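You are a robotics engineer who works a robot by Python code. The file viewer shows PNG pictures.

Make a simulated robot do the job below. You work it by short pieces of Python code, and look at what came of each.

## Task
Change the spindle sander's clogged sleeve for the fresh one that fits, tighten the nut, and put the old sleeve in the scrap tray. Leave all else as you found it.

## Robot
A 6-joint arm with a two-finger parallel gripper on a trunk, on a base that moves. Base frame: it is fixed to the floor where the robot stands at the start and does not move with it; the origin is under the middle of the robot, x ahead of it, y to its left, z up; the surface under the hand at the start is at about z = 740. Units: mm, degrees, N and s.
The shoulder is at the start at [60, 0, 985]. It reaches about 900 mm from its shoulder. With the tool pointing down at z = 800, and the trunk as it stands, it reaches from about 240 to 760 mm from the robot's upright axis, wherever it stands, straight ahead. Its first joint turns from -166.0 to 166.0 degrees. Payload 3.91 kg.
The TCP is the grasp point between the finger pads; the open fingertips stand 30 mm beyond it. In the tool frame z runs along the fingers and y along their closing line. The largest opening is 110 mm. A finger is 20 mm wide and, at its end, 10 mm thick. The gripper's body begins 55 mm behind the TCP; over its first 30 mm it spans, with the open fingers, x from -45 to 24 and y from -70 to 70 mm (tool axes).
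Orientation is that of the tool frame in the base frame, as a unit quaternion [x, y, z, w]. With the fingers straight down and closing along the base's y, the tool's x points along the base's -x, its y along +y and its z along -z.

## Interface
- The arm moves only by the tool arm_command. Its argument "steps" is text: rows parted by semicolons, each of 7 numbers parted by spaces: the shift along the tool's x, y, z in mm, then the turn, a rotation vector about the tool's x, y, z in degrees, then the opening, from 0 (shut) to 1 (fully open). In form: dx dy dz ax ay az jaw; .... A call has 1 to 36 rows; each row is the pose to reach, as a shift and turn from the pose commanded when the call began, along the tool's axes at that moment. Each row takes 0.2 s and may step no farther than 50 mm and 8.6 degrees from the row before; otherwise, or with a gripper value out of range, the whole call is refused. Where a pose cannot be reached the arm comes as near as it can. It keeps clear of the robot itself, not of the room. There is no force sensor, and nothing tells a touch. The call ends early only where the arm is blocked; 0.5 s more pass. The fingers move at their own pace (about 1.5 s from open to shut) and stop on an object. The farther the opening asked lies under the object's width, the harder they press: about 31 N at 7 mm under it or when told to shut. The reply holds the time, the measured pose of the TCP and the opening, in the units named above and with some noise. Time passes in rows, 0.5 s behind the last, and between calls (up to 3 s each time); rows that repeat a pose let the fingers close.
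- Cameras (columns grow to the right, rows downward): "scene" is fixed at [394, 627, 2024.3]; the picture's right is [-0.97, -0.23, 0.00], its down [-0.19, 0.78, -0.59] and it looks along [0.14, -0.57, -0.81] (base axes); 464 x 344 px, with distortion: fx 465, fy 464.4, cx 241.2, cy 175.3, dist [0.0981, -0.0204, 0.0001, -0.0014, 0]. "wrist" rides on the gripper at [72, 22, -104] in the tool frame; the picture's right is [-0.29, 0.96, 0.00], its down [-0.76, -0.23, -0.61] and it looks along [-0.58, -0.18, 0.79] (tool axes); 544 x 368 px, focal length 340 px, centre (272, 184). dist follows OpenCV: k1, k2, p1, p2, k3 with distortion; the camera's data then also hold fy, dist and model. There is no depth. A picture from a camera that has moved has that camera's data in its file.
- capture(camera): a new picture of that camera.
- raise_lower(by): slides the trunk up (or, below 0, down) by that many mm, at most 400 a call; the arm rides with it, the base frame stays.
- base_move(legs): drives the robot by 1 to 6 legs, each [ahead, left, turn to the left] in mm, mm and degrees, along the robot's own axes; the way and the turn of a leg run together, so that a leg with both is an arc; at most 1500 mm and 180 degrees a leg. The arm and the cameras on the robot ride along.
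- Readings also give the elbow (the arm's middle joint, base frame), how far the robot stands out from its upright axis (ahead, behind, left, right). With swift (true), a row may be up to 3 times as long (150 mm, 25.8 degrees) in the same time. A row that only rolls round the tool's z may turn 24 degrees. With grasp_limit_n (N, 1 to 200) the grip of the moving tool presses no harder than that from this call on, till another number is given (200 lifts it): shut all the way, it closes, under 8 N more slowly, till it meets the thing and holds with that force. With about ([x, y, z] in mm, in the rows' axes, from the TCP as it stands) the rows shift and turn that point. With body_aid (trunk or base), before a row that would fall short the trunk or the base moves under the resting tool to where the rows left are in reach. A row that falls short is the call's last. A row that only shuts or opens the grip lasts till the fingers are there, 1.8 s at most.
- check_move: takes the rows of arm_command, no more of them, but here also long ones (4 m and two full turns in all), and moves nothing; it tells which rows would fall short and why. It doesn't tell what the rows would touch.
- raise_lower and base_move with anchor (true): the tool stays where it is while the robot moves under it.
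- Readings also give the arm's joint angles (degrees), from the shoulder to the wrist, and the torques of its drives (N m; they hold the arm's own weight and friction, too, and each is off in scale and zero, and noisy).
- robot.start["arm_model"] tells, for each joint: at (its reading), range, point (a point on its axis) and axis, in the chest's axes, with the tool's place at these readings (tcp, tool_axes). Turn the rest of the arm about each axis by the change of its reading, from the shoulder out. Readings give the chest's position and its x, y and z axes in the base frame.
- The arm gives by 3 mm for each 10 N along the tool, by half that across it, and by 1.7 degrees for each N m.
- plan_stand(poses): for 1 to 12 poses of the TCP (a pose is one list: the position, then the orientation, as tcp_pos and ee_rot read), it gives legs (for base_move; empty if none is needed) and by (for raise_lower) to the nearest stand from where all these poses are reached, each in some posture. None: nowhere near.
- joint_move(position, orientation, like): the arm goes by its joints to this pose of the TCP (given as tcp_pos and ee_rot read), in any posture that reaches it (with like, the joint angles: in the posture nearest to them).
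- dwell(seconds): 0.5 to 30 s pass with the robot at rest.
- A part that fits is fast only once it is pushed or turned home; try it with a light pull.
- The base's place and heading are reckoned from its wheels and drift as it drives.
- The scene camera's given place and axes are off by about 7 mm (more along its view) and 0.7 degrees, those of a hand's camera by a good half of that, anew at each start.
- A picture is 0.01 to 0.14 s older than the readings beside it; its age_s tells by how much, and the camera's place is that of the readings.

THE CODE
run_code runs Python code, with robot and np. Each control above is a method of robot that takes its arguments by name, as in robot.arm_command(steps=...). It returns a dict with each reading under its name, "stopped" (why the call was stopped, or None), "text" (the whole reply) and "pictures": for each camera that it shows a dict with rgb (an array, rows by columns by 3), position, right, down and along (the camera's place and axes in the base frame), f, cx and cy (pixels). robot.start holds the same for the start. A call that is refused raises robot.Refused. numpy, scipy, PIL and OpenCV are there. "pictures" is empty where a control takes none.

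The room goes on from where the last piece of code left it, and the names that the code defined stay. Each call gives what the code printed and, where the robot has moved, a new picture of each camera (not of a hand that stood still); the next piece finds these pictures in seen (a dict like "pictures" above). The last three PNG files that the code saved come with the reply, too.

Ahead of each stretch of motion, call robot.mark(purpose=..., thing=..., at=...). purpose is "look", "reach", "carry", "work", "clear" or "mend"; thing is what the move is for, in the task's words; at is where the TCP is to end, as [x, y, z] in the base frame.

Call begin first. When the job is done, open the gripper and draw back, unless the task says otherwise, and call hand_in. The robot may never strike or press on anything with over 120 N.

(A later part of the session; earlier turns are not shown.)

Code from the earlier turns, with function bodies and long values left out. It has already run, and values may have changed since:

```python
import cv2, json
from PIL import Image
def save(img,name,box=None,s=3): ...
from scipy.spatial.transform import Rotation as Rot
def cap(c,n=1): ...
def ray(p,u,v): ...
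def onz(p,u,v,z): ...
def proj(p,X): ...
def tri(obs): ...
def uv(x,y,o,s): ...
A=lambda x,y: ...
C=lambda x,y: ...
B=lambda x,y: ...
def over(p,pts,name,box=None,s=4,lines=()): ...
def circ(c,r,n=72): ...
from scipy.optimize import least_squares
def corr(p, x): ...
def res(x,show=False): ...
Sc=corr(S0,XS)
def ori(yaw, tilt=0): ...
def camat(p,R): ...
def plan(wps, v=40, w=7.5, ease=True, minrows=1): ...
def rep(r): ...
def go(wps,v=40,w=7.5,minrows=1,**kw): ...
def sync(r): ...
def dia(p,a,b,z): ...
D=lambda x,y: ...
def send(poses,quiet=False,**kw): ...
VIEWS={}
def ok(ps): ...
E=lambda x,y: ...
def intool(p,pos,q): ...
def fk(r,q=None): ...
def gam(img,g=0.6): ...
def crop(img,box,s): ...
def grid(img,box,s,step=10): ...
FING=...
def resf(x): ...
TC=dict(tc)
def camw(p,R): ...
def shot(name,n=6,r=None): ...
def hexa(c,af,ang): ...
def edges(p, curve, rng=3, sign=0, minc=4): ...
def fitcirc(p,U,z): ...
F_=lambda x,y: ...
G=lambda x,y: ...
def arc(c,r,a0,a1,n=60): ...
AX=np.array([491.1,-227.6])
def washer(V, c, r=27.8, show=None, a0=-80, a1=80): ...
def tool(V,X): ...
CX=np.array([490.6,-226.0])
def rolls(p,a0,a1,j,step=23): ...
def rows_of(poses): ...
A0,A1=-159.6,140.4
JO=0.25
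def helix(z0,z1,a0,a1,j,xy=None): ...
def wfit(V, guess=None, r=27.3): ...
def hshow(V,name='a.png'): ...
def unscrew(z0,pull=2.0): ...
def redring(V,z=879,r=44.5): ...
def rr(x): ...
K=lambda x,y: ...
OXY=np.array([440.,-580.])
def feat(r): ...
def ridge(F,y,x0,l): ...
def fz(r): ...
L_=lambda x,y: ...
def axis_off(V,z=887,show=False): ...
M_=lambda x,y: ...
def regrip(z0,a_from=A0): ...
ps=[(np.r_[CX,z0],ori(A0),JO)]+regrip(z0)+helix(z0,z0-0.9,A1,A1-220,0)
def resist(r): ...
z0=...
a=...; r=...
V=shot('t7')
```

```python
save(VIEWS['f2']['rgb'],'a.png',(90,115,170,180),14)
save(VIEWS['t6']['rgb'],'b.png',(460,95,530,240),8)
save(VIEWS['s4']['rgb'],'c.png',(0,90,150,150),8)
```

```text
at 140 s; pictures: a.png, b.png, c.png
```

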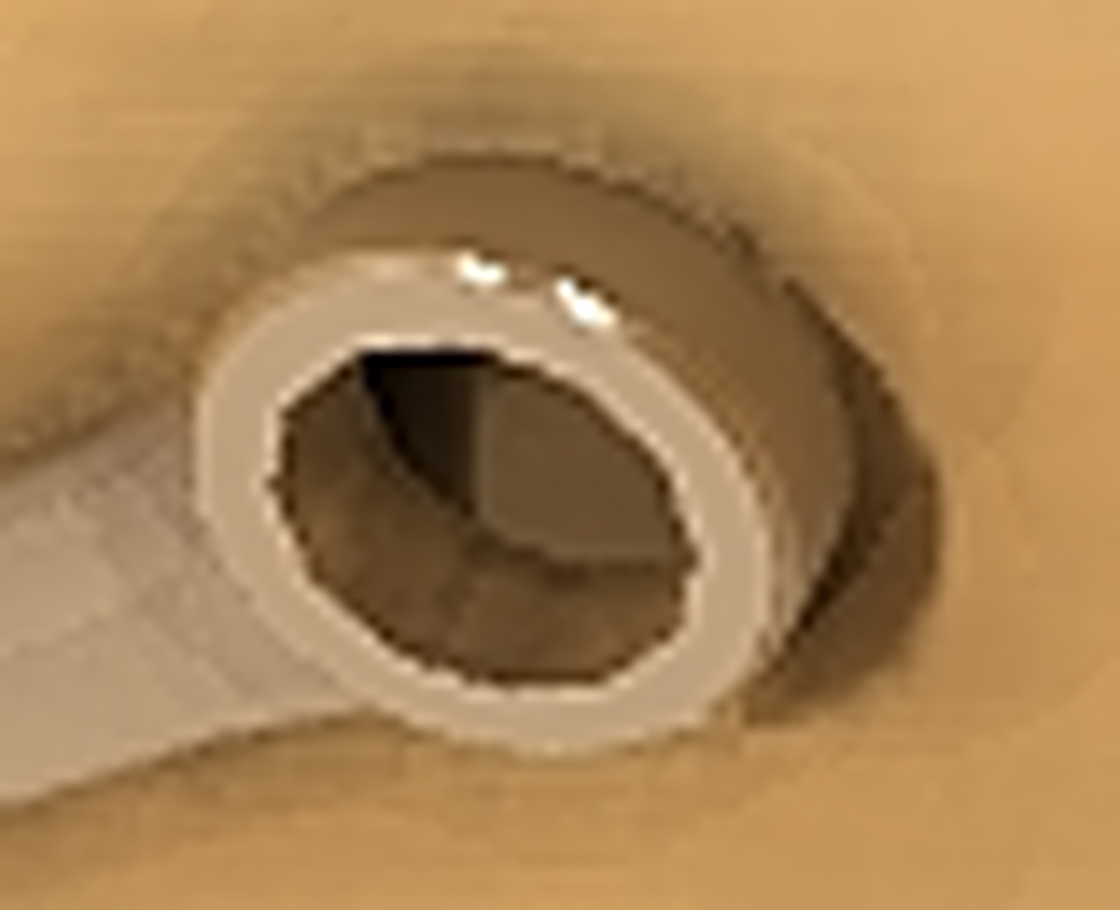

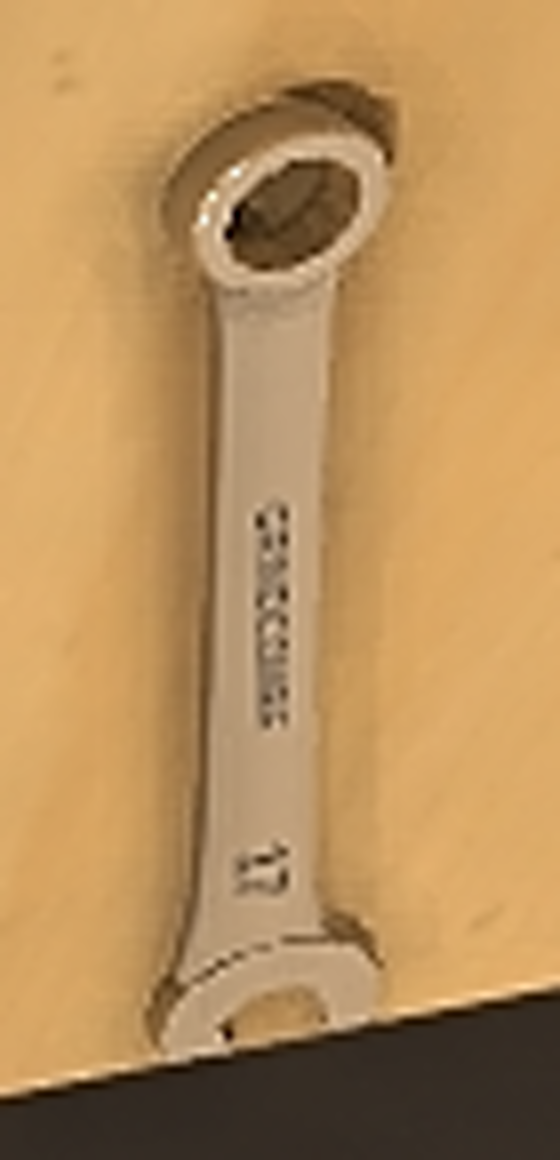

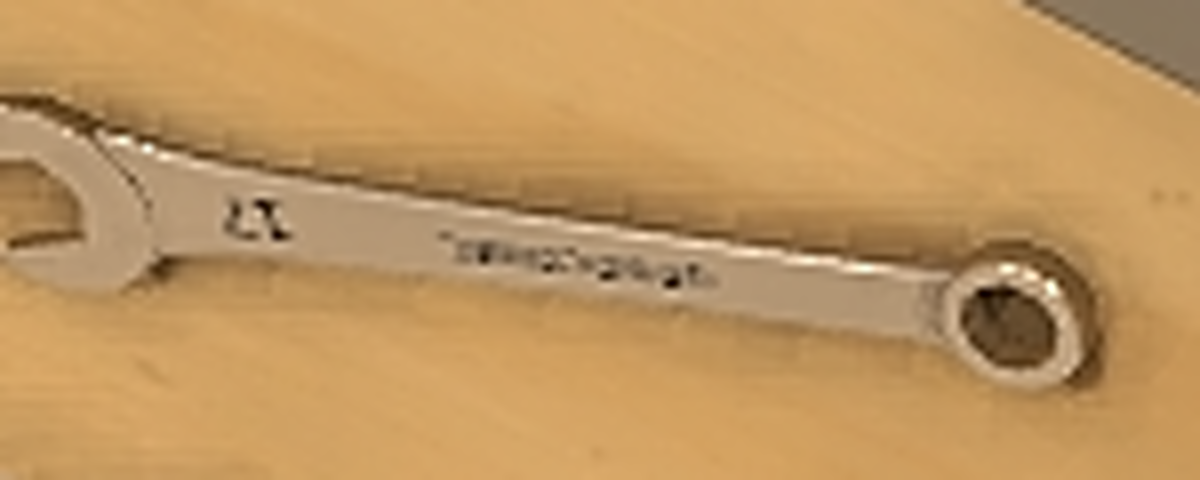

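```python
a_=lambda x,y:uv(x,y,(90,115),14); b_=lambda x,y:uv(x,y,(460,95),8); c_=lambda x,y:uv(x,y,(0,90),8); d_=lambda x,y:uv(x,y,(0,75),6)
Vf1,Vf2,Vt6,Vs4=[VIEWS[n] for n in('f1','f2','t6','s4')]
print('ring c',tri([(Vf2,*a_(485,516)),(Vt6,*b_(294,214)),(Vs4,*c_(1010,327)),(Vf1,*d_(886,231))]))
print('17',tri([(Vt6,*b_(262,870)),(Vs4,*c_(256,219)),(Vf1,*d_(55,517))]))
print('G',tri([(Vt6,*b_(272,503)),(Vs4,*c_(716,278)),(Vf1,*d_(535,348))]))
print('E',tri([(Vt6,*b_(274,728)),(Vs4,*c_(445,245)),(Vf1,*d_(240,452))]))
inner={'f2':[a_(*q) for q in [(272,480),(285,405),(360,350),(460,346),(560,378),(660,465),(698,560),(680,635),(600,686),(500,686),(400,645),(310,570)]],
       't6':[b_(*q) for q in [(226,235),(245,190),(285,163),(330,158),(360,185),(345,232),(305,262),(260,272)]],
       'f1':[d_(*q) for q in [(811,210),(825,178),(870,166),(920,180),(955,220),(958,265),(925,293),(880,295),(835,265)]]}
def ringres(x):
    c=x[:3]; n=np.array([x[3],x[4],1]); n/=np.linalg.norm(n); out=[]
    for k,Us_ in inner.items():
        V=VIEWS[k]
        for u in Us_:
            d=ray(V,*u); X=V['position']+d*((c-V['position'])@n)/(d@n); out.append(np.linalg.norm(X-c)-x[5])
    return out
s=least_squares(ringres,[638,-485,757,0,0,9.5]); print(s.x,np.std(s.fun),np.degrees(np.arctan(np.hypot(*s.x[3:5]))),np.degrees(np.arctan2(s.x[4],s.x[3])))
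for k in inner:
    V=VIEWS[k]
    def rs(x):
        n=np.array([x[2],x[3],1]); n/=np.linalg.norm(n); c=np.r_[x[:2],758]
        return [np.linalg.norm(V['position']+ray(V,*u)*((c-V['position'])@n)/(ray(V,*u)@n)-c)-x[4] for u in inner[k]]
    t=least_squares(rs,[638,-485,0,0,9.5]); print(k,t.x,np.degrees(np.arctan(np.hypot(*t.x[2:4]))),np.degrees(np.arctan2(t.x[3],t.x[2])))
```

```text
ring c (array([ 634.98, -482.8 ,  761.42]), [np.float64(0.68), np.float64(3.02), np.float64(1.55), np.float64(1.27)])
17 (array([ 592.49, -619.01,  757.24]), [np.float64(3.41), np.float64(1.7), np.float64(1.75)])
G (array([ 617.45, -536.73,  758.85]), [np.float64(3.25), np.float64(1.39), np.float64(1.89)])
E (array([ 603.01, -585.07,  758.69]), [np.float64(2.63), np.float64(1.3), np.float64(1.35)])
[ 637.49 -492.95  747.65   -0.01   -0.03   10.14] 1.008113585597291 1.5057170422074098 -103.37577426662597
f2 [ 636.28 -485.05    0.     -0.07    9.89] 3.9516224653338985 -88.97018820837083
t6 [ 632.53 -484.52    0.02    0.01    9.55] 1.229951191984183 32.94119573428481
f1 [ 636.71 -485.91    0.02   -0.04    9.74] 2.780960575008668 -66.1752468583805
at 140 s; pictures: none, as the robot has not moved
```

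```python
bn=['n1','n2','n3','n4','n6','u5','w1','w2','s1','s2','s4','f3','f4','w5','t5','t6','t7','f1','f2']
RR={}
for n in bn[:-2]:
    U=redring(VIEWS[n],887,48.3); RR[n]=U[::5]
PT={'ring':([636,-485,757],[('f2',a_(485,516)),('t6',b_(294,214)),('s4',c_(1010,327)),('f1',d_(886,231)),('n1',(237.3,205.5))]),
'17':([593,-621,755],[('t6',b_(262,870)),('s4',c_(256,219)),('f1',d_(55,517))]),
'G':([617,-537,755],[('t6',b_(272,503)),('s4',c_(716,278)),('f1',d_(535,348))]),
'E':([603,-585,755],[('t6',b_(274,728)),('s4',c_(445,245)),('f1',d_(240,452))]),
'stud':([*AX,1019.4],[('n1',F_(566,610)),('n2',G(498,748)),('s1',L_(476,712))]),
'c1':([484,-444,883],[('s4',(61,55)),('f3',(47,66.5)),('f4',(37,70.5)),('t7',(456,202)),('n1',(148.5,192))]),
}
keys=list(PT)
def unpack(x):
    c=corr(TC,np.r_[0,0,0,x[:3]]); c['position']=TC['position']+[x[3],x[4],0]; return c
def vcam(c,V,dx):
    R=Rot.from_rotvec(np.radians(dx[3:]))*V['R']; q={k:c[k] for k in('f','cx','cy')}; q['position']=V['P']+dx[:3]+R.apply(c['position'])
    for k in('right','down','along'): q[k]=R.apply(c[k])
    return q
def onzs(p,U,z):
    U=np.atleast_2d(U); d=np.outer((U[:,0]-p['cx'])/p['f'],p['right'])+np.outer((U[:,1]-p['cy'])/p['f'],p['down'])+p['along']
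    return p['position']+d*((z-p['position'][2])/d[:,2])[:,None]
def ba(x):
    c=unpack(x); out=[x[:3]/.4,x[3:5]/3]
    X=np.array([f[0] for f in FING],float); X[:,0]*=.98; X[:,2]=x[5]; out.append((proj(c,X)-np.array([f[1] for f in FING])).ravel()/.6)
    rr_=x[6:10]; pts=x[10:10+3*len(keys)].reshape(-1,3); dv=x[10+3*len(keys):].reshape(-1,6)
    out.append((dv/[.6,.6,.6,.08,.08,.08]).ravel()); cams={n:vcam(c,VIEWS[n],dv[i]) for i,n in enumerate(bn)}
    for n,U in RR.items(): out.append((np.linalg.norm(onzs(cams[n],U,rr_[2])[:,:2]-rr_[:2],axis=1)-rr_[3])/.3)
    for i,k in enumerate(keys):
        for n,u in PT[k][1]: out.append((proj(cams[n],pts[i])[0]-u)/.6)
    return np.concatenate(out)
x0=np.r_[0,0,0,0,0,21.1,*AX,885,48.3,np.array([PT[k][0] for k in keys],float).ravel(),np.zeros(6*len(bn))]
sb=least_squares(ba,x0,loss='soft_l1'); x=sb.x; print(x[:10],sb.cost); print(dict(zip(keys,x[10:10+3*len(keys)].reshape(-1,3).round(1).tolist())))
TC2=unpack(x)
def recam(V,c=None): 
    q=vcam(c or TC2,V,np.zeros(6)); q.update({k:V[k] for k in('rgb','P','R','cmd','r')}); return q
print('throat',onz(recam(Vs4),*c_(82,205),755))
```

```text
[   0.34    0.19    0.1    -0.47   -0.7    21.78  491.12 -227.9   883.94
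   48.79] 91.85819663494605
{'ring': [635.2, -482.4, 758.9], '17': [593.1, -619.9, 753.1], 'G': [618.3, -537.8, 754.4], 'E': [603.4, -585.0, 755.6], 'stud': [491.1, -227.8, 1019.5], 'c1': [486.0, -438.5, 890.1]}
throat [ 584.52 -648.9   755.  ]
at 140 s; pictures: none, as the robot has not moved
```

```python
PT.pop('c1'); keys=list(PT)
x0=np.r_[0,0,0,0,0,21.1,*AX,885,48.3,np.array([PT[k][0] for k in keys],float).ravel(),np.zeros(6*len(bn))]
sb=least_squares(ba,x0,loss='soft_l1'); x=sb.x; print(x[:10],sb.cost); print(dict(zip(keys,x[10:10+3*len(keys)].reshape(-1,3).round(1).tolist())))
TC2=unpack(x)
nb=np.array([.763,-.646])
for n,us in [('f1',[(2,231),(370,246)]),('f2',[(2,277),(122,283)]),('s4',[(2,151),(150,211)])]:
    print(n,[(onz(recam(VIEWS[n]),*u,747)[:2]@nb).round(1) for u in us])
print('scene',[(onz(Sc,*u,747)[:2]@nb).round(1) for u in [(326,45),(165,128)]])
print('throat',onz(recam(Vs4),*c_(82,205),755))
V=recam(VIEWS['t7']); N_=lambda x,y:uv(x-600,y,(225,90),6)
H=np.array([onz(V,*N_(*q),1013.0) for q in [(838,288),(975,297),(962,492),(815,486),(765,375)]]); print(H)
print([np.degrees(np.arctan2(*(H[i]-H[j])[[1,0]]))%60 for i,j in[(0,1),(2,3),(0,2),(1,3),(0,4)]])
save(VIEWS['f2']['rgb'],'a.png',None,2)
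```

```text
[   0.33    0.22    0.1    -0.38   -0.78   21.79  491.13 -227.9   884.02
   48.78] 81.44793104020923
{'ring': [635.3, -482.5, 759.0], '17': [593.2, -620.0, 753.1], 'G': [618.3, -537.8, 754.5], 'E': [603.4, -585.1, 755.6], 'stud': [491.0, -227.8, 1019.5]}
f1 [np.float64(951.4), np.float64(950.5)]
f2 [np.float64(950.6), np.float64(953.1)]
s4 [np.float64(950.2), np.float64(951.0)]
scene [np.float64(944.7), np.float64(955.9)]
throat [ 584.72 -648.66  755.  ]
[[ 495.01 -219.92 1013.  ]
 [ 499.89 -227.7  1013.  ]
 [ 486.74 -236.75 1013.  ]
 [ 480.93 -227.96 1013.  ]
 [ 486.5  -219.84 1013.  ]]
[np.float64(2.0517864839481206), np.float64(3.474393902118045), np.float64(3.8313004669220447), np.float64(0.795533241771379), np.float64(59.44069630455864)]
at 140 s; pictures: a.png
```

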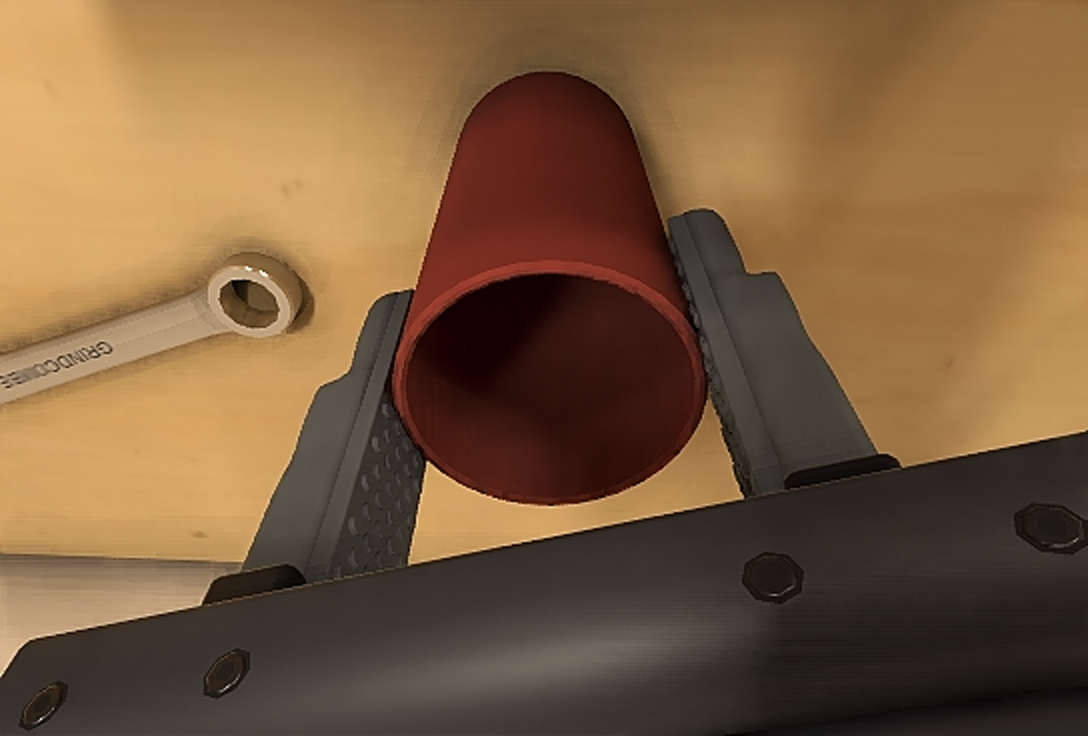

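```python
TC_old=dict(TC); TC=dict(TC2); TIP=21.8; AX=np.array([491.1,-227.85])
robot.mark(purpose='clear',thing='nut',at=[*CX,1055])
r=send([(np.r_[CX,z0],ori(a),0.3)],quiet=True); Vt8=shot('t8')
GW=np.array([607.5,-573.]); R_=ori(-107)
robot.mark(purpose='reach',thing='wrench',at=[*GW,770])
ps=plan([([*CX,1052],ori(a),0.32),([510,-285,1062],ori(-122),0.34),([580,-490,960],ori(-111),0.36),([*GW,860],R_,0.38),([*GW,805],R_,0.38)],v=42)
if ok(ps):
    r=send(ps); V=shot('k1'); print(fz(r))
    save(V['rgb'],'a.png',(200,0,360,280),4); save(gam(Vt8['rgb']),'b.png',(235,115,315,185),12)
```

```text
t8 est-cmd [ 0.27 -1.57  1.07] [[1.0, -2.0, 1.2], [-0.8, -1.7, 1.6], [0.6, -1.0, 0.5]] rot [0.04 0.2  0.2 ]
t 144.6 tcp [607.4, -574.0, 805.5] err [-0.1 -1.   0.5] rot err [-0.14  0.18  0.17] open 41.6 q [3.8, 75.5, 0.0, 25.5, -0.2, 78.9, 62.7] tau [1.66, -32.89, 2.07, -9.92, -0.12, 0.04, 0.05]
k1 est-cmd [-0.34 -1.72  0.5 ] [[-0.4, -2.7, 1.0], [-0.1, -1.0, 0.5], [-0.5, -1.5, -0.0]] rot [-0.08  0.16  0.14]
[-4.4  1.1]
at 145 s; pictures: scene, wrist, a.png, b.png
```

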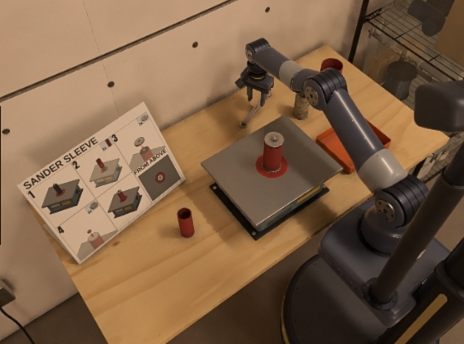

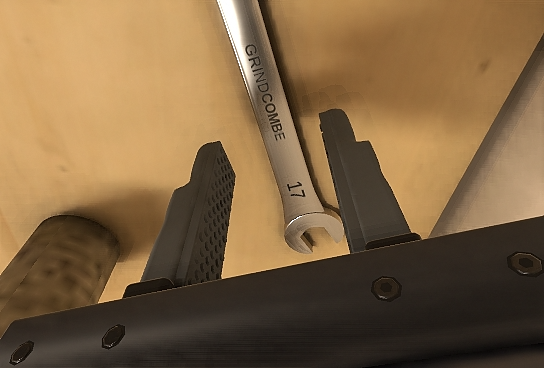

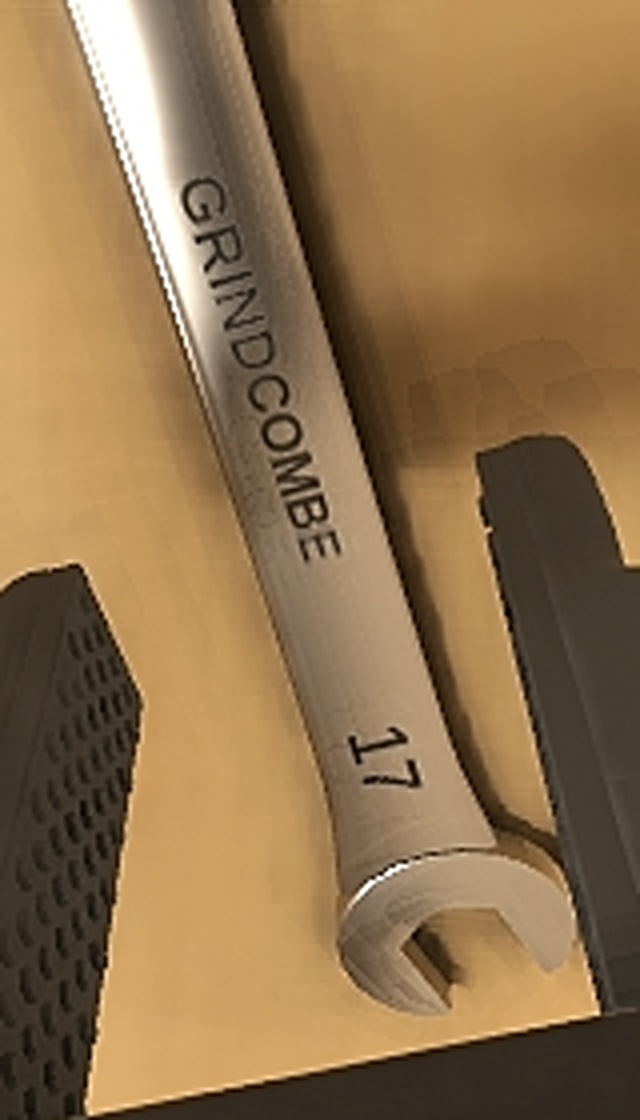

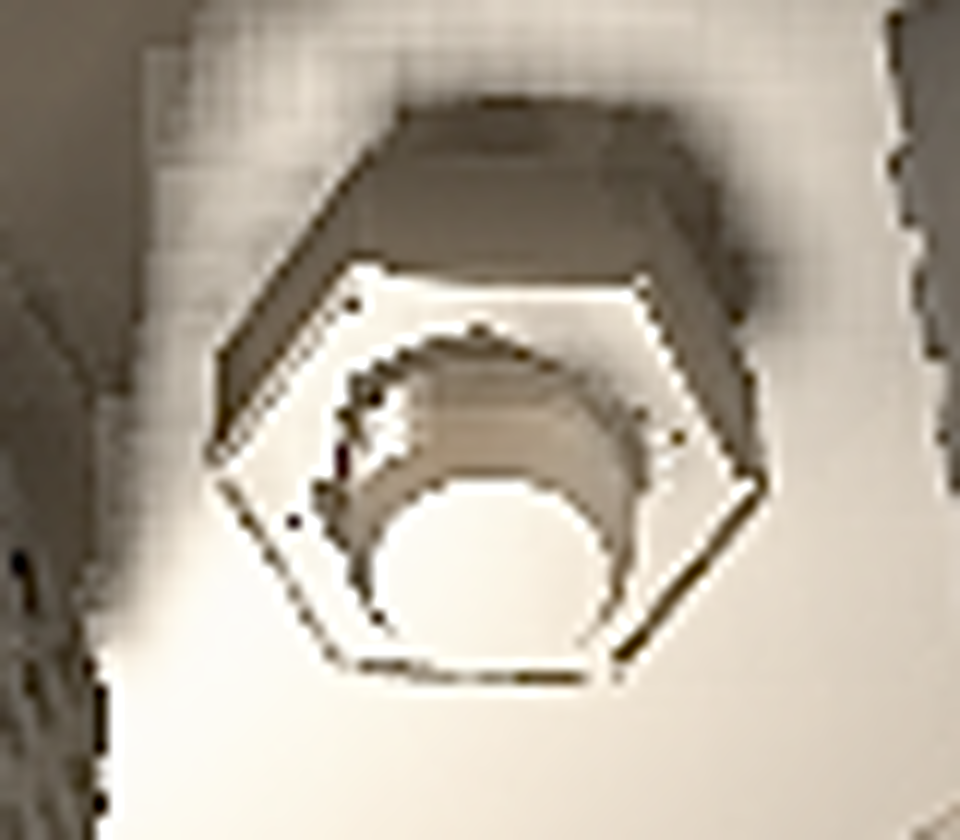

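```python
Vk1=VIEWS['k1']; e_=lambda x,y:uv(x,y,(200,0),4)
Rf1,Rf2,Rt6,Rs4=[recam(VIEWS[n]) for n in('f1','f2','t6','s4')]
print('17',tri([(Vk1,*e_(385,762)),(Rf1,*d_(55,517))]),tri([(Vk1,*e_(385,762)),(Rs4,*c_(256,219))]))
print('G',tri([(Vk1,*e_(200,178)),(Rf1,*d_(535,348))]),tri([(Vk1,*e_(200,178)),(Rf2,55.5,173.5)]))
print('E',tri([(Vk1,*e_(322,558)),(Rf1,*d_(240,452))]))
def rect(cam,rgb,z,x0,x1,y0,y1,s=10,step=10):
    # top view in the tool frame: columns along -x, rows along +y
    xs=np.arange(x0,x1,-1/s); ys=np.arange(y0,y1,1/s); XX,YY=np.meshgrid(xs,ys)
    U=proj(cam,np.c_[XX.ravel(),YY.ravel(),np.full(XX.size,z)]).reshape(*XX.shape,2).astype(np.float32)
    im=cv2.remap(rgb,U[...,0],U[...,1],cv2.INTER_CUBIC)
    for x in range(int(np.ceil(x1/step))*step,int(x0)+1,step):
        u=int(round((x0-x)*s)); cv2.line(im,(u,0),(u,10),(0,255,0),1); cv2.putText(im,str(x),(u-10,22),0,.45,(0,255,0))
    for y in range(int(np.ceil(y0/step))*step,int(y1)+1,step):
        v=int(round((y-y0)*s)); cv2.line(im,(0,v),(10,v),(0,255,0),1); cv2.putText(im,str(y),(12,v+4),0,.45,(0,255,0))
    return im
zt=Vk1['P'][2]-754.5
Image.fromarray(rect(TC,Vk1['rgb'],zt,55,-115,-30,30,8)).save('a.png')
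Image.fromarray(rect(TC,Vk1['rgb'],zt,-55,-115,-30,30,16)).save('b.png')
V=VIEWS['t8']; O_=lambda x,y:uv(x,y,(235,115),12)
H=np.array([onz(V,*O_(*q),1013.0) for q in [(355,262),(645,283),(770,485),(618,680),(335,665),(210,460)]]); cc=H.mean(0); print(cc,np.linalg.norm(H-cc,axis=1)*1.732,np.degrees(np.arctan2(*(H-cc)[:,[1,0]].T))%60)
```

```text
17 (array([ 593.38, -618.9 ,  756.28]), [np.float64(1.06), np.float64(1.06)]) (array([ 592.57, -619.  ,  755.21]), [np.float64(1.34), np.float64(1.34)])
G (array([ 618.21, -539.88,  754.43]), [np.float64(1.23), np.float64(1.23)]) (array([ 618.25, -539.96,  754.46]), [np.float64(1.23), np.float64(1.23)])
E (array([ 603.62, -586.27,  756.3 ]), [np.float64(0.62), np.float64(0.62)])
[ 490.91 -227.99 1013.  ] [16.59 16.   16.86 16.9  16.65 16.69] [3.97 1.84 4.04 4.51 1.32 1.75]
at 145 s; pictures: a.png, b.png
```

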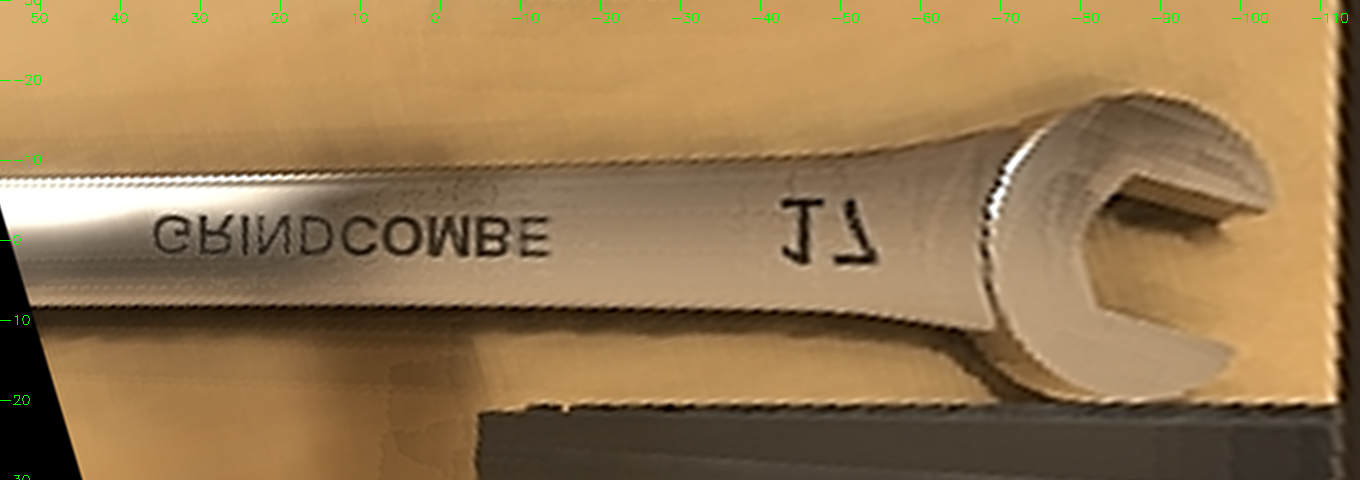

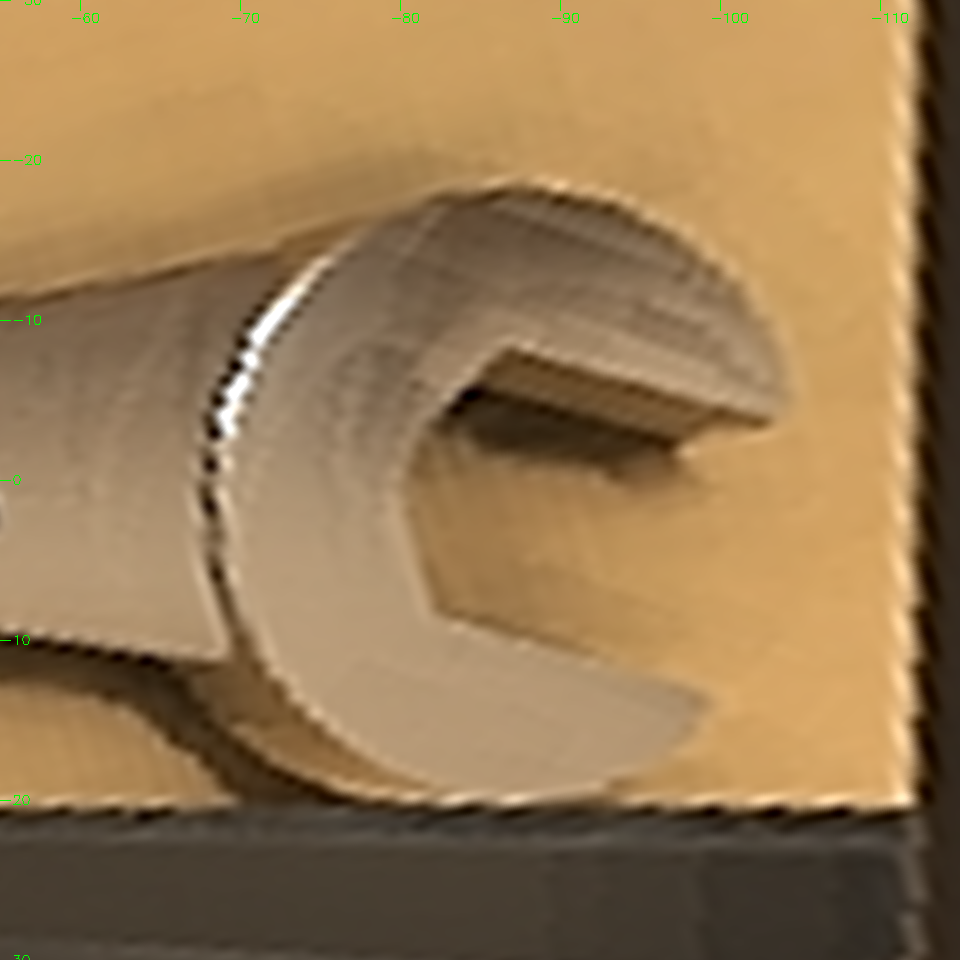

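```python
r=send([(np.r_[GW,z],R_,j) for z,j in ((797,.35),(786,.31),(778,.28),(774,.28),(772.3,.28))]); Vk2=shot('k2'); print(fz(r))
zt=Vk2['P'][2]-755.5
Image.fromarray(rect(TC,Vk2['rgb'],zt,55,-115,-30,30,8)).save('a.png')
save(Vk2['rgb'],'b.png',(200,0,360,280),4)
```

```text
t 145.9 tcp [606.7, -572.9, 772.8] err [-0.8  0.1  0.5] rot err [ 0.04 -0.25  0.33] open 30.4 q [3.9, 78.0, 0.0, 26.1, 0.2, 75.7, 62.5] tau [1.68, -33.53, 1.99, -9.78, -0.11, 0.05, 0.07]
k2 est-cmd [-0.1  -1.01  0.12] [[1.1, -2.0, -0.3], [-0.8, 0.1, 0.5], [-0.6, -1.1, 0.1]] rot [ 0.07 -0.26  0.19]
[-5.2  1. ]
at 146 s; pictures: scene, wrist, a.png, b.png
```

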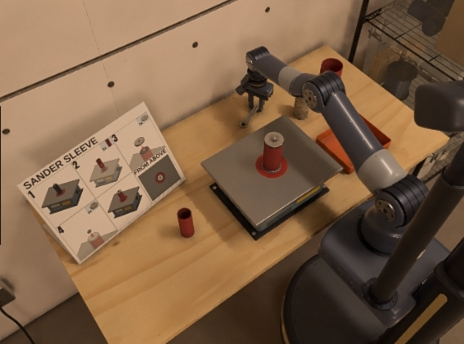

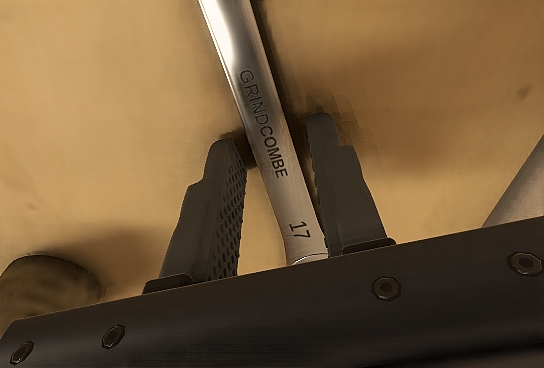

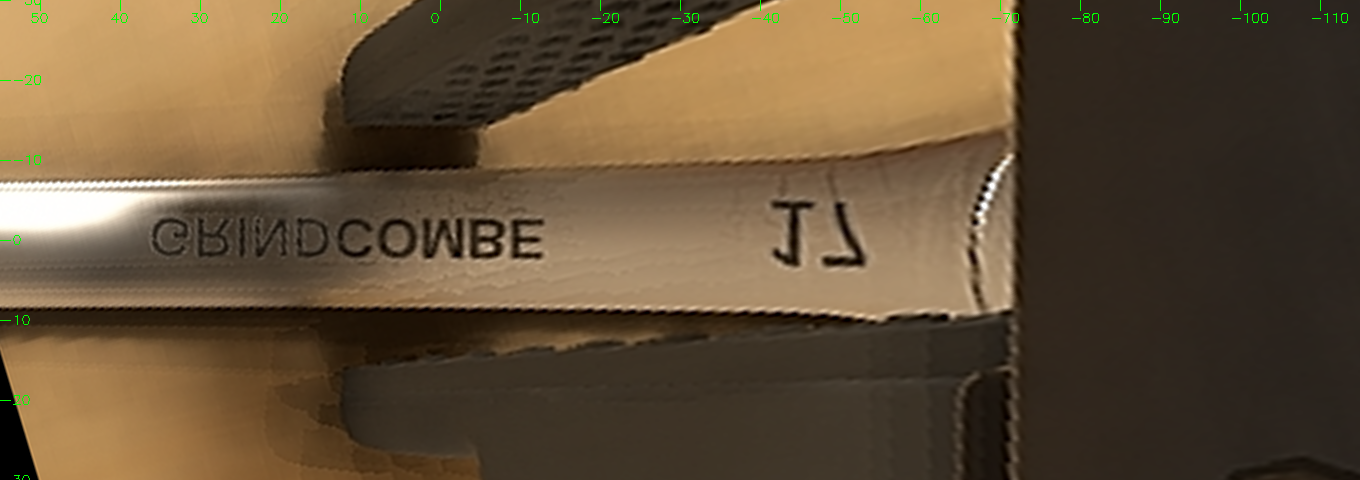

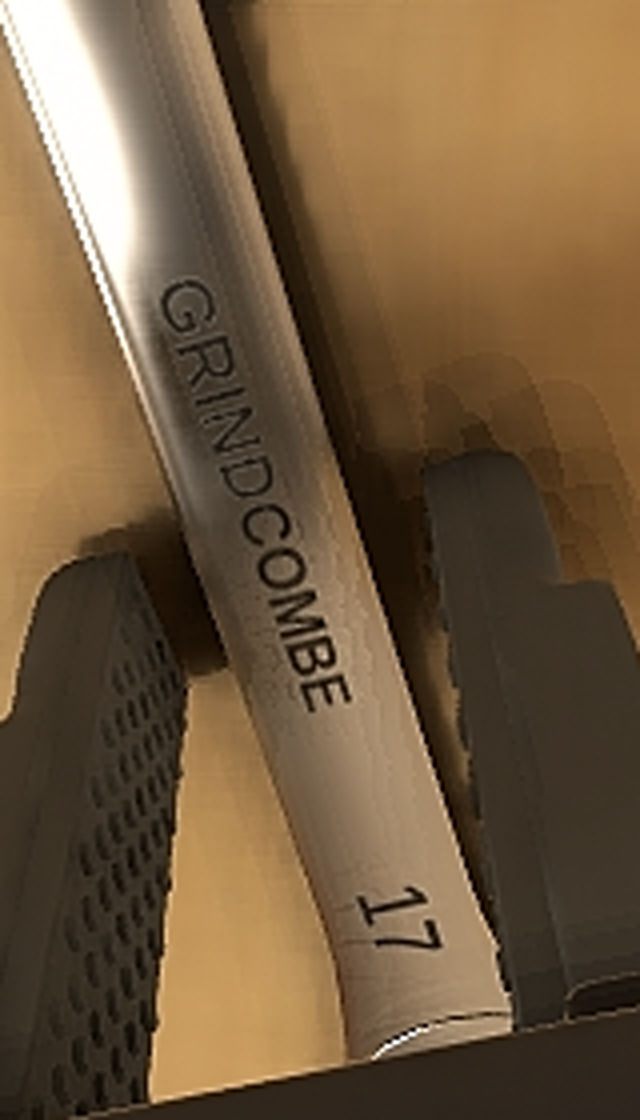

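```python
print('17',tri([(Vk2,*e_(399,920)),(Rf1,*d_(55,517))]),'G',tri([(Vk2,*e_(183,279)),(Rf2,55.5,173.5)]),'E',tri([(Vk2,*e_(329,708)),(Rf1,*d_(240,452))]))
r=send([(np.r_[GW,770.8],R_,.28)]); Vk3=shot('k3'); print(fz(r))
Image.fromarray(np.hstack([crop(gam(Vk2['rgb']),(200,60,360,280),4),crop(gam(Vk3['rgb']),(200,60,360,280),4)])).save('a.png')
```

```text
17 (array([ 594.04, -616.78,  757.21]), [np.float64(0.12), np.float64(0.12)]) G (array([ 618.58, -539.11,  755.13]), [np.float64(0.82), np.float64(0.82)]) E (array([ 604.01, -585.29,  756.86]), [np.float64(0.13), np.float64(0.13)])
t 146.4 tcp [606.0, -574.3, 770.7] err [-1.5 -1.3 -0.1] rot err [ 0.04 -0.25  0.33] open 30.4 q [4.0, 78.3, 0.0, 25.9, 0.2, 75.6, 62.4] tau [1.76, -32.78, 2.17, -9.83, -0.11, 0.05, 0.05]
k3 est-cmd [-1.12 -2.1  -0.28] [[-0.7, -2.8, 0.1], [-1.5, -1.3, -0.1], [-1.2, -2.2, -0.8]] rot [ 0.07 -0.2   0.19]
[-4.1  0.8]
at 146 s; pictures: scene, wrist, a.png
```

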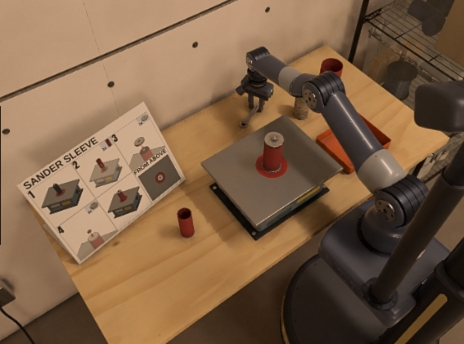

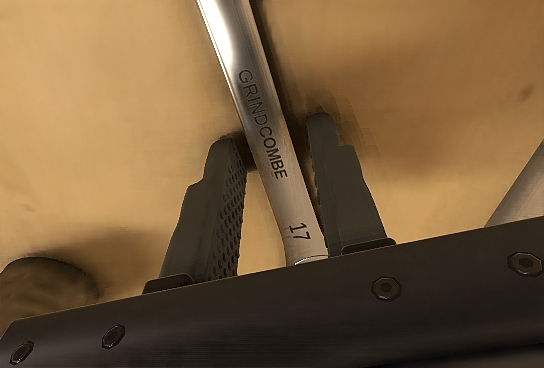

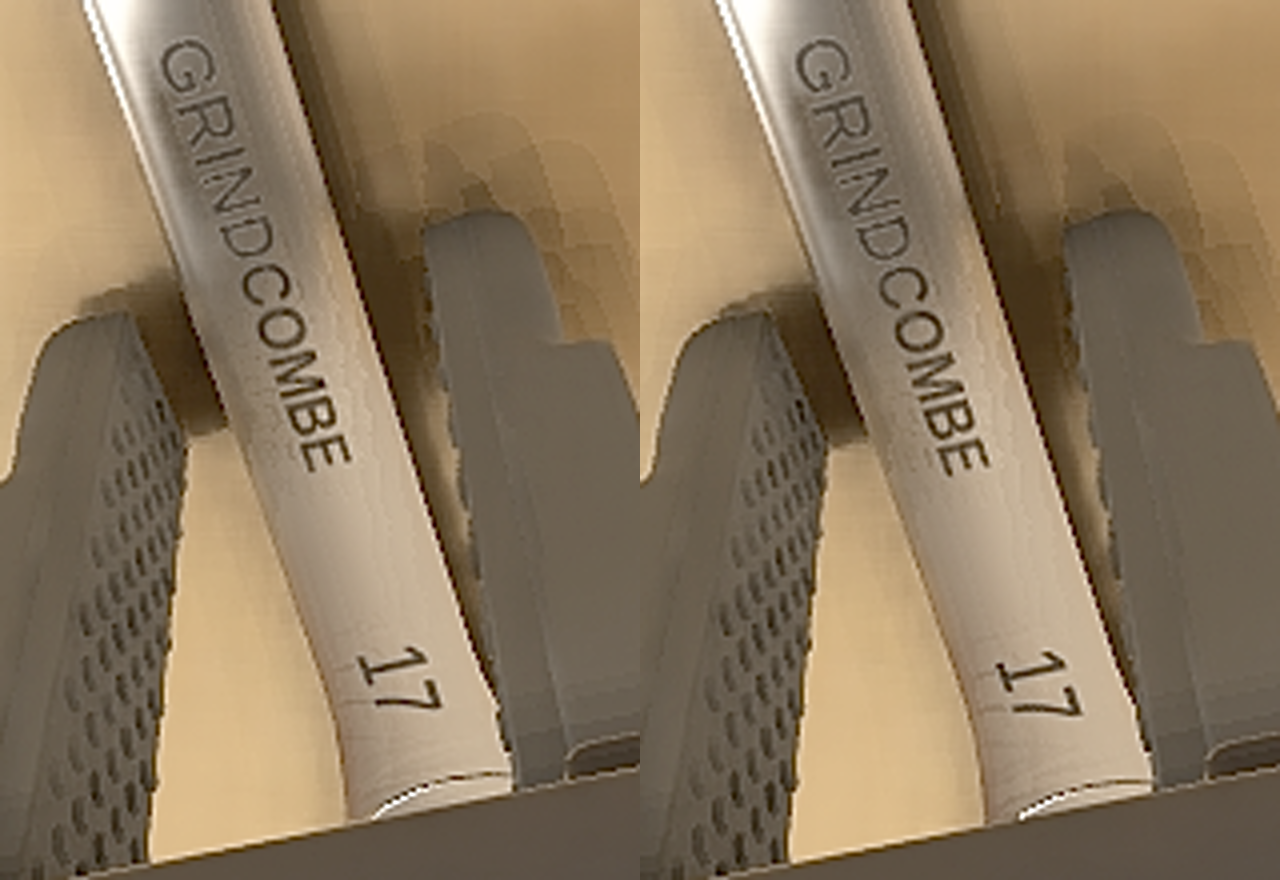

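```python
r=send([(np.r_[GW,769.6],R_,.28),(np.r_[GW,769.6],R_,.28),(np.r_[GW,769.6],R_,0)]); Vk4=shot('k4'); print(fz(r))
Image.fromarray(crop(gam(Vk4['rgb']),(200,0,360,280),4)).save('a.png')
Image.fromarray(rect(TC,gam(Vk4['rgb']),16.5,55,-75,-25,25,10)).save('b.png')
```

```text
t 147.3 tcp [607.1, -576.2, 769.6] err [-0.4 -3.2  0. ] rot err [ 0.07 -0.09  0.01] open 17.3 q [4.0, 78.5, 0.0, 25.6, 0.2, 75.8, 62.5] tau [1.54, -31.58, 2.02, -10.21, -0.05, 0.03, 0.03]
k4 est-cmd [-0.72 -2.89  0.32] [[-0.7, -3.2, 1.0], [-0.4, -3.2, 0.0], [-1.1, -2.2, -0.1]] rot [ 0.11 -0.1   0.03]
[-2.2 -0.3]
at 147 s; pictures: scene, wrist, a.png, b.png
```

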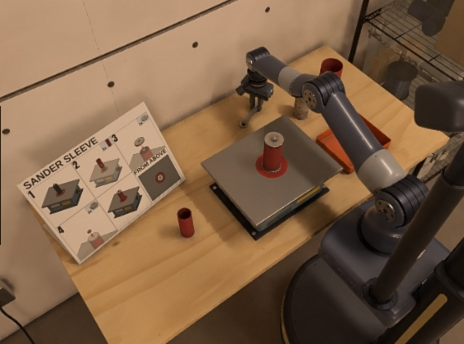

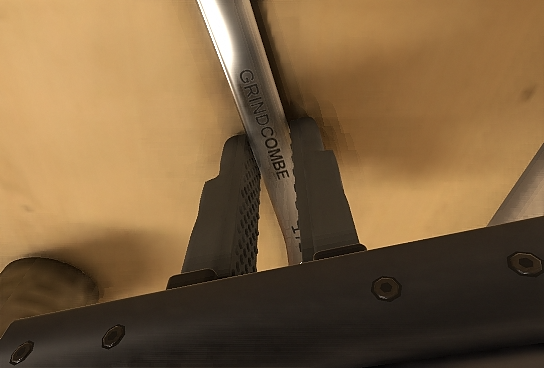

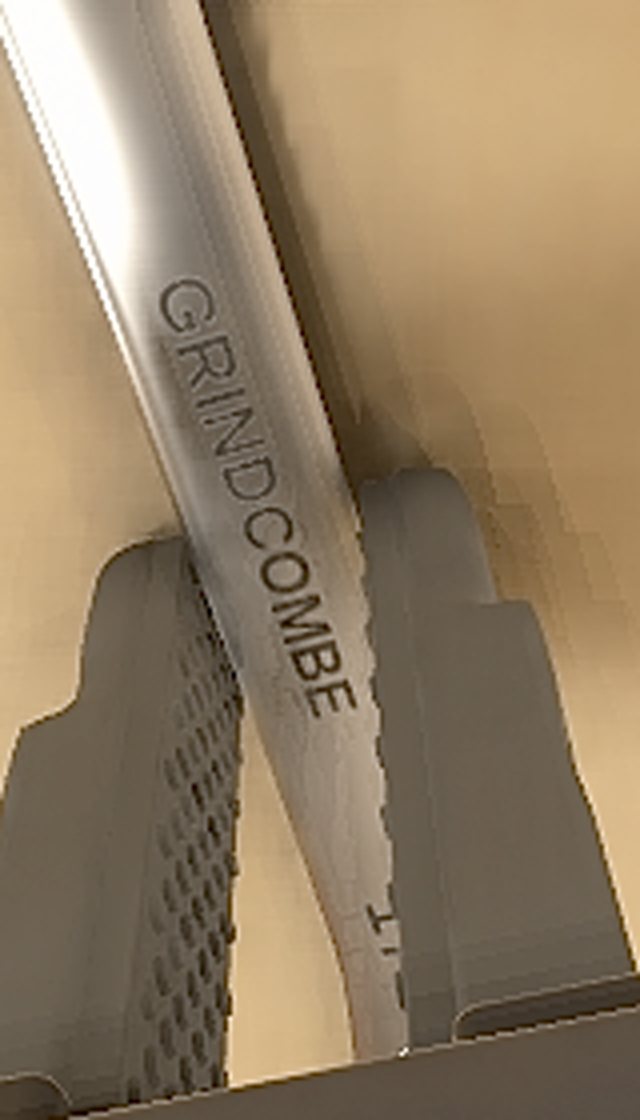

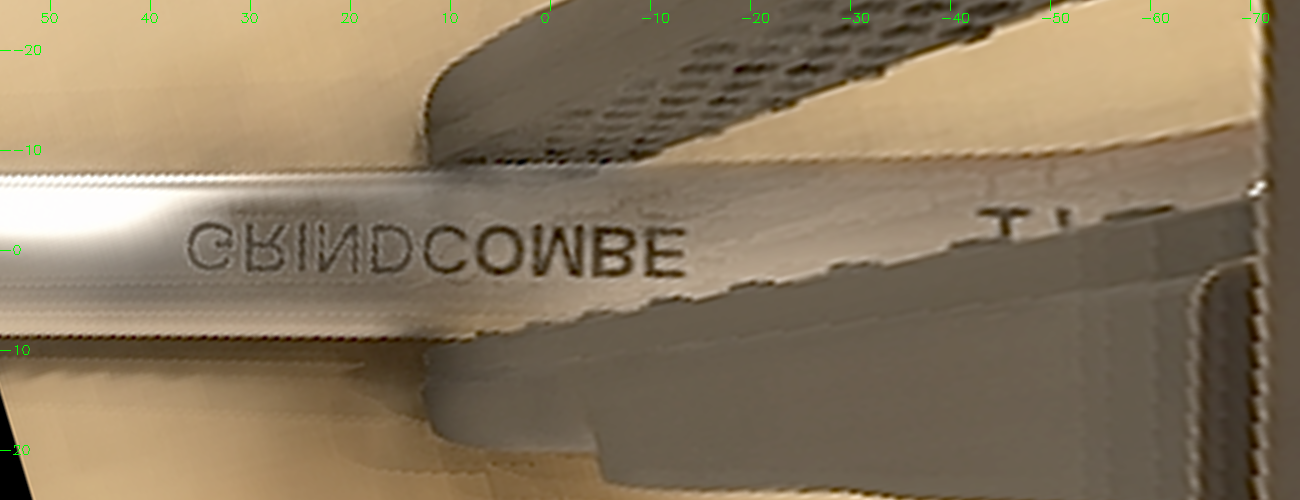

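```python
k1c=dict(TC,rgb=Vk1['rgb']); zj=Vk1['P'][2]-755.3
def line(a,b,z,n=25): return np.c_[np.linspace(a[0],b[0],n),np.linspace(a[1],b[1],n),np.full(n,z)]
zt=Vk1['P'][2]-754.5; Ls=[]
for a_1,b_1 in [((-88,-8.0),(-101.5,-4.2)),((-83.5,8.6),(-97.5,12.9))]:
    U=edges(k1c,line(a_1,b_1,zt),rng=1.5); X=onzs(k1c,U,zj)[:,:2]; pf=np.polyfit(X[:,0],X[:,1],1); Ls.append(pf); print(len(U),np.degrees(np.arctan(-pf[0])),np.polyval(pf,-88.4))
print('gap',(np.polyval(Ls[1],-92)-np.polyval(Ls[0],-92))*np.cos(np.radians(16)))
SEAT=np.array([-88.4,(np.polyval(Ls[0],-88.4)+np.polyval(Ls[1],-88.4))/2+1.55]); JA=np.mean([np.degrees(np.arctan(-p_[0])) for p_ in Ls])+0.6; print(SEAT,JA)
TH=62.7; PSI=TH-JA; OFF=np.array([0.2,-1.8])
def wpose(psi,back=0,z=1027.0,side=0,c=None):
    R=ori(psi); th=np.radians(psi+JA); dj=np.array([np.cos(th),np.sin(th)]); nj=np.array([-dj[1],dj[0]])
    xy=(AX-OFF if c is None else c)-back*dj+side*nj-R.apply([*SEAT,0])[:2]
    return (np.r_[xy,z],R,0)
pe=wpose(PSI,24,1034); print(pe[0],PSI)
robot.mark(purpose='carry',thing='wrench',at=pe[0].round(1).tolist())
r=send([(np.r_[GW,z],R_,0) for z in (774,785)]); Vk5=shot('k5')
ps=plan([([598,-560,850],ori(-104),0),([545,-490,975],ori(-70),0),([465,-400,1055],ori(-15),0),([*(pe[0][:2]+[-2,-12]),1062],ori(PSI-6),0),pe],v=40,w=7.8)
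Image.fromarray(np.vstack([rect(TC,gam(V_['rgb']),15.7,55,-75,-20,20,10) for V_ in (Vk4,Vk5)])).save('b.png')
print(len(ps),ok(ps))
```

```text
25 15.128726867546568 -7.4435763804795165
25 15.458616624064309 10.512770898971665
gap 17.282163410487804
[-88.4    3.08] 15.893671745805438
[ 421.63 -313.94 1034.  ] 46.80632825419457
t 148.1 tcp [606.9, -572.4, 785.4] err [-0.6  0.6  0.4] rot err [ 0.04 -0.25  0.33] open 17.3 q [3.9, 76.9, 0.0, 26.3, 0.2, 76.7, 62.5] tau [1.59, -33.59, 2.14, -10.64, -0.14, 0.16, 0.09]
k5 est-cmd [-0.81  0.02 -0.17] [[-0.8, 0.1, 0.0], [-0.6, 0.6, 0.4], [-1.0, -0.6, -0.9]] rot [ 0.13 -0.19  0.22]
25 True
at 148 s; pictures: scene, wrist, b.png
```

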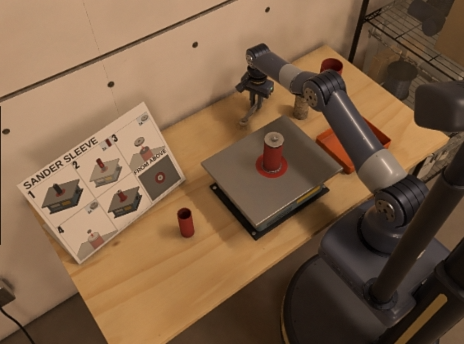

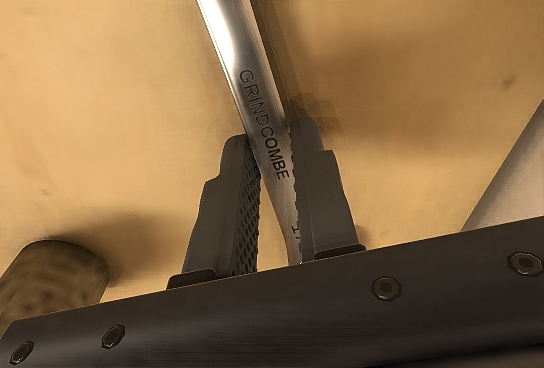

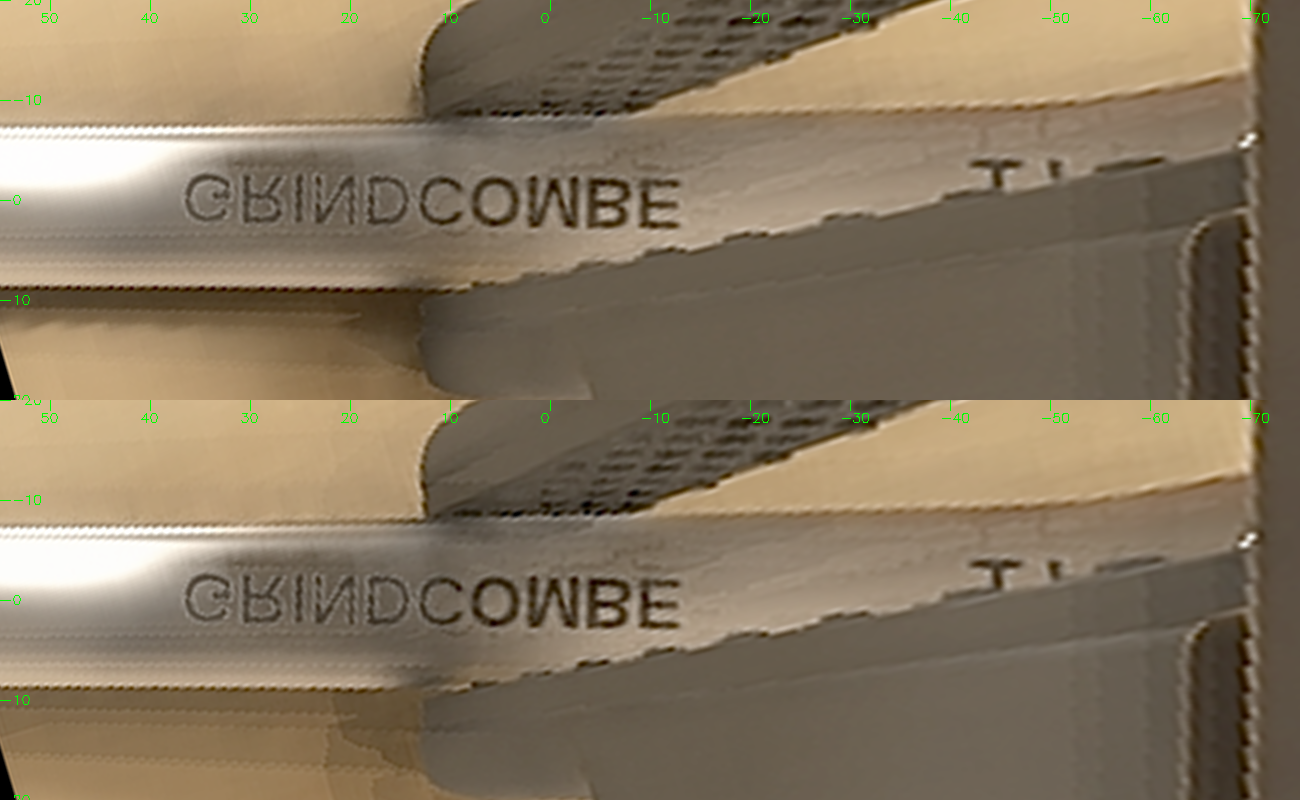

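```python
def clear(ps):
    m1=m2=m3=1e9; eb=np.array([.646,.763])
    for p_,R,j in ps:
        for x_ in np.arange(-100,105,10):
            X=p_+R.apply([x_,0,24]); d=X[:2]-AX
            m1=min(m1,np.linalg.norm(np.maximum([abs(d@nb)-138-19,abs(d@eb)-171-19,X[2]-884],0)))
            m3=min(m3,np.linalg.norm(np.maximum([np.linalg.norm(X[:2]-OXY)-46,X[2]-860],0)))
            m2=min(m2,950-X[:2]@nb)
    return np.round([m1,m2,m3],1)
print(clear(ps))
if clear(ps).min()>15:
    r=send(ps); V=shot('k6'); print(fz(r))
    over(V,[],'a.png',(180,60,420,280),5,lines=[circ([*AX,884],48.8),circ([*AX,1005],27.5),circ([*AX,888],27),circ([*AX,997],27)])
    save(cap('scene',8)['rgb'],'b.png',(245,95,345,185),10)
```

```text
[31.7 79.1 96.4]
t 154.2 tcp [422.3, -315.1, 1033.9] err [ 0.67 -1.16 -0.1 ] rot err [ 0.16  0.2  -0.29] open 17.3 q [-5.1, 11.3, 0.0, 92.3, 0.0, 76.5, -81.9] tau [2.14, -12.19, 2.04, -10.23, -0.15, 0.05, 0.03]
k6 est-cmd [ 0.16 -1.1  -0.05] [[-0.6, -1.6, 0.4], [0.7, -1.2, -0.1], [0.4, -0.6, -0.5]] rot [ 0.07  0.19 -0.24]
[ 0.1 -0.3]
at 154 s; pictures: scene, wrist, a.png, b.png
```

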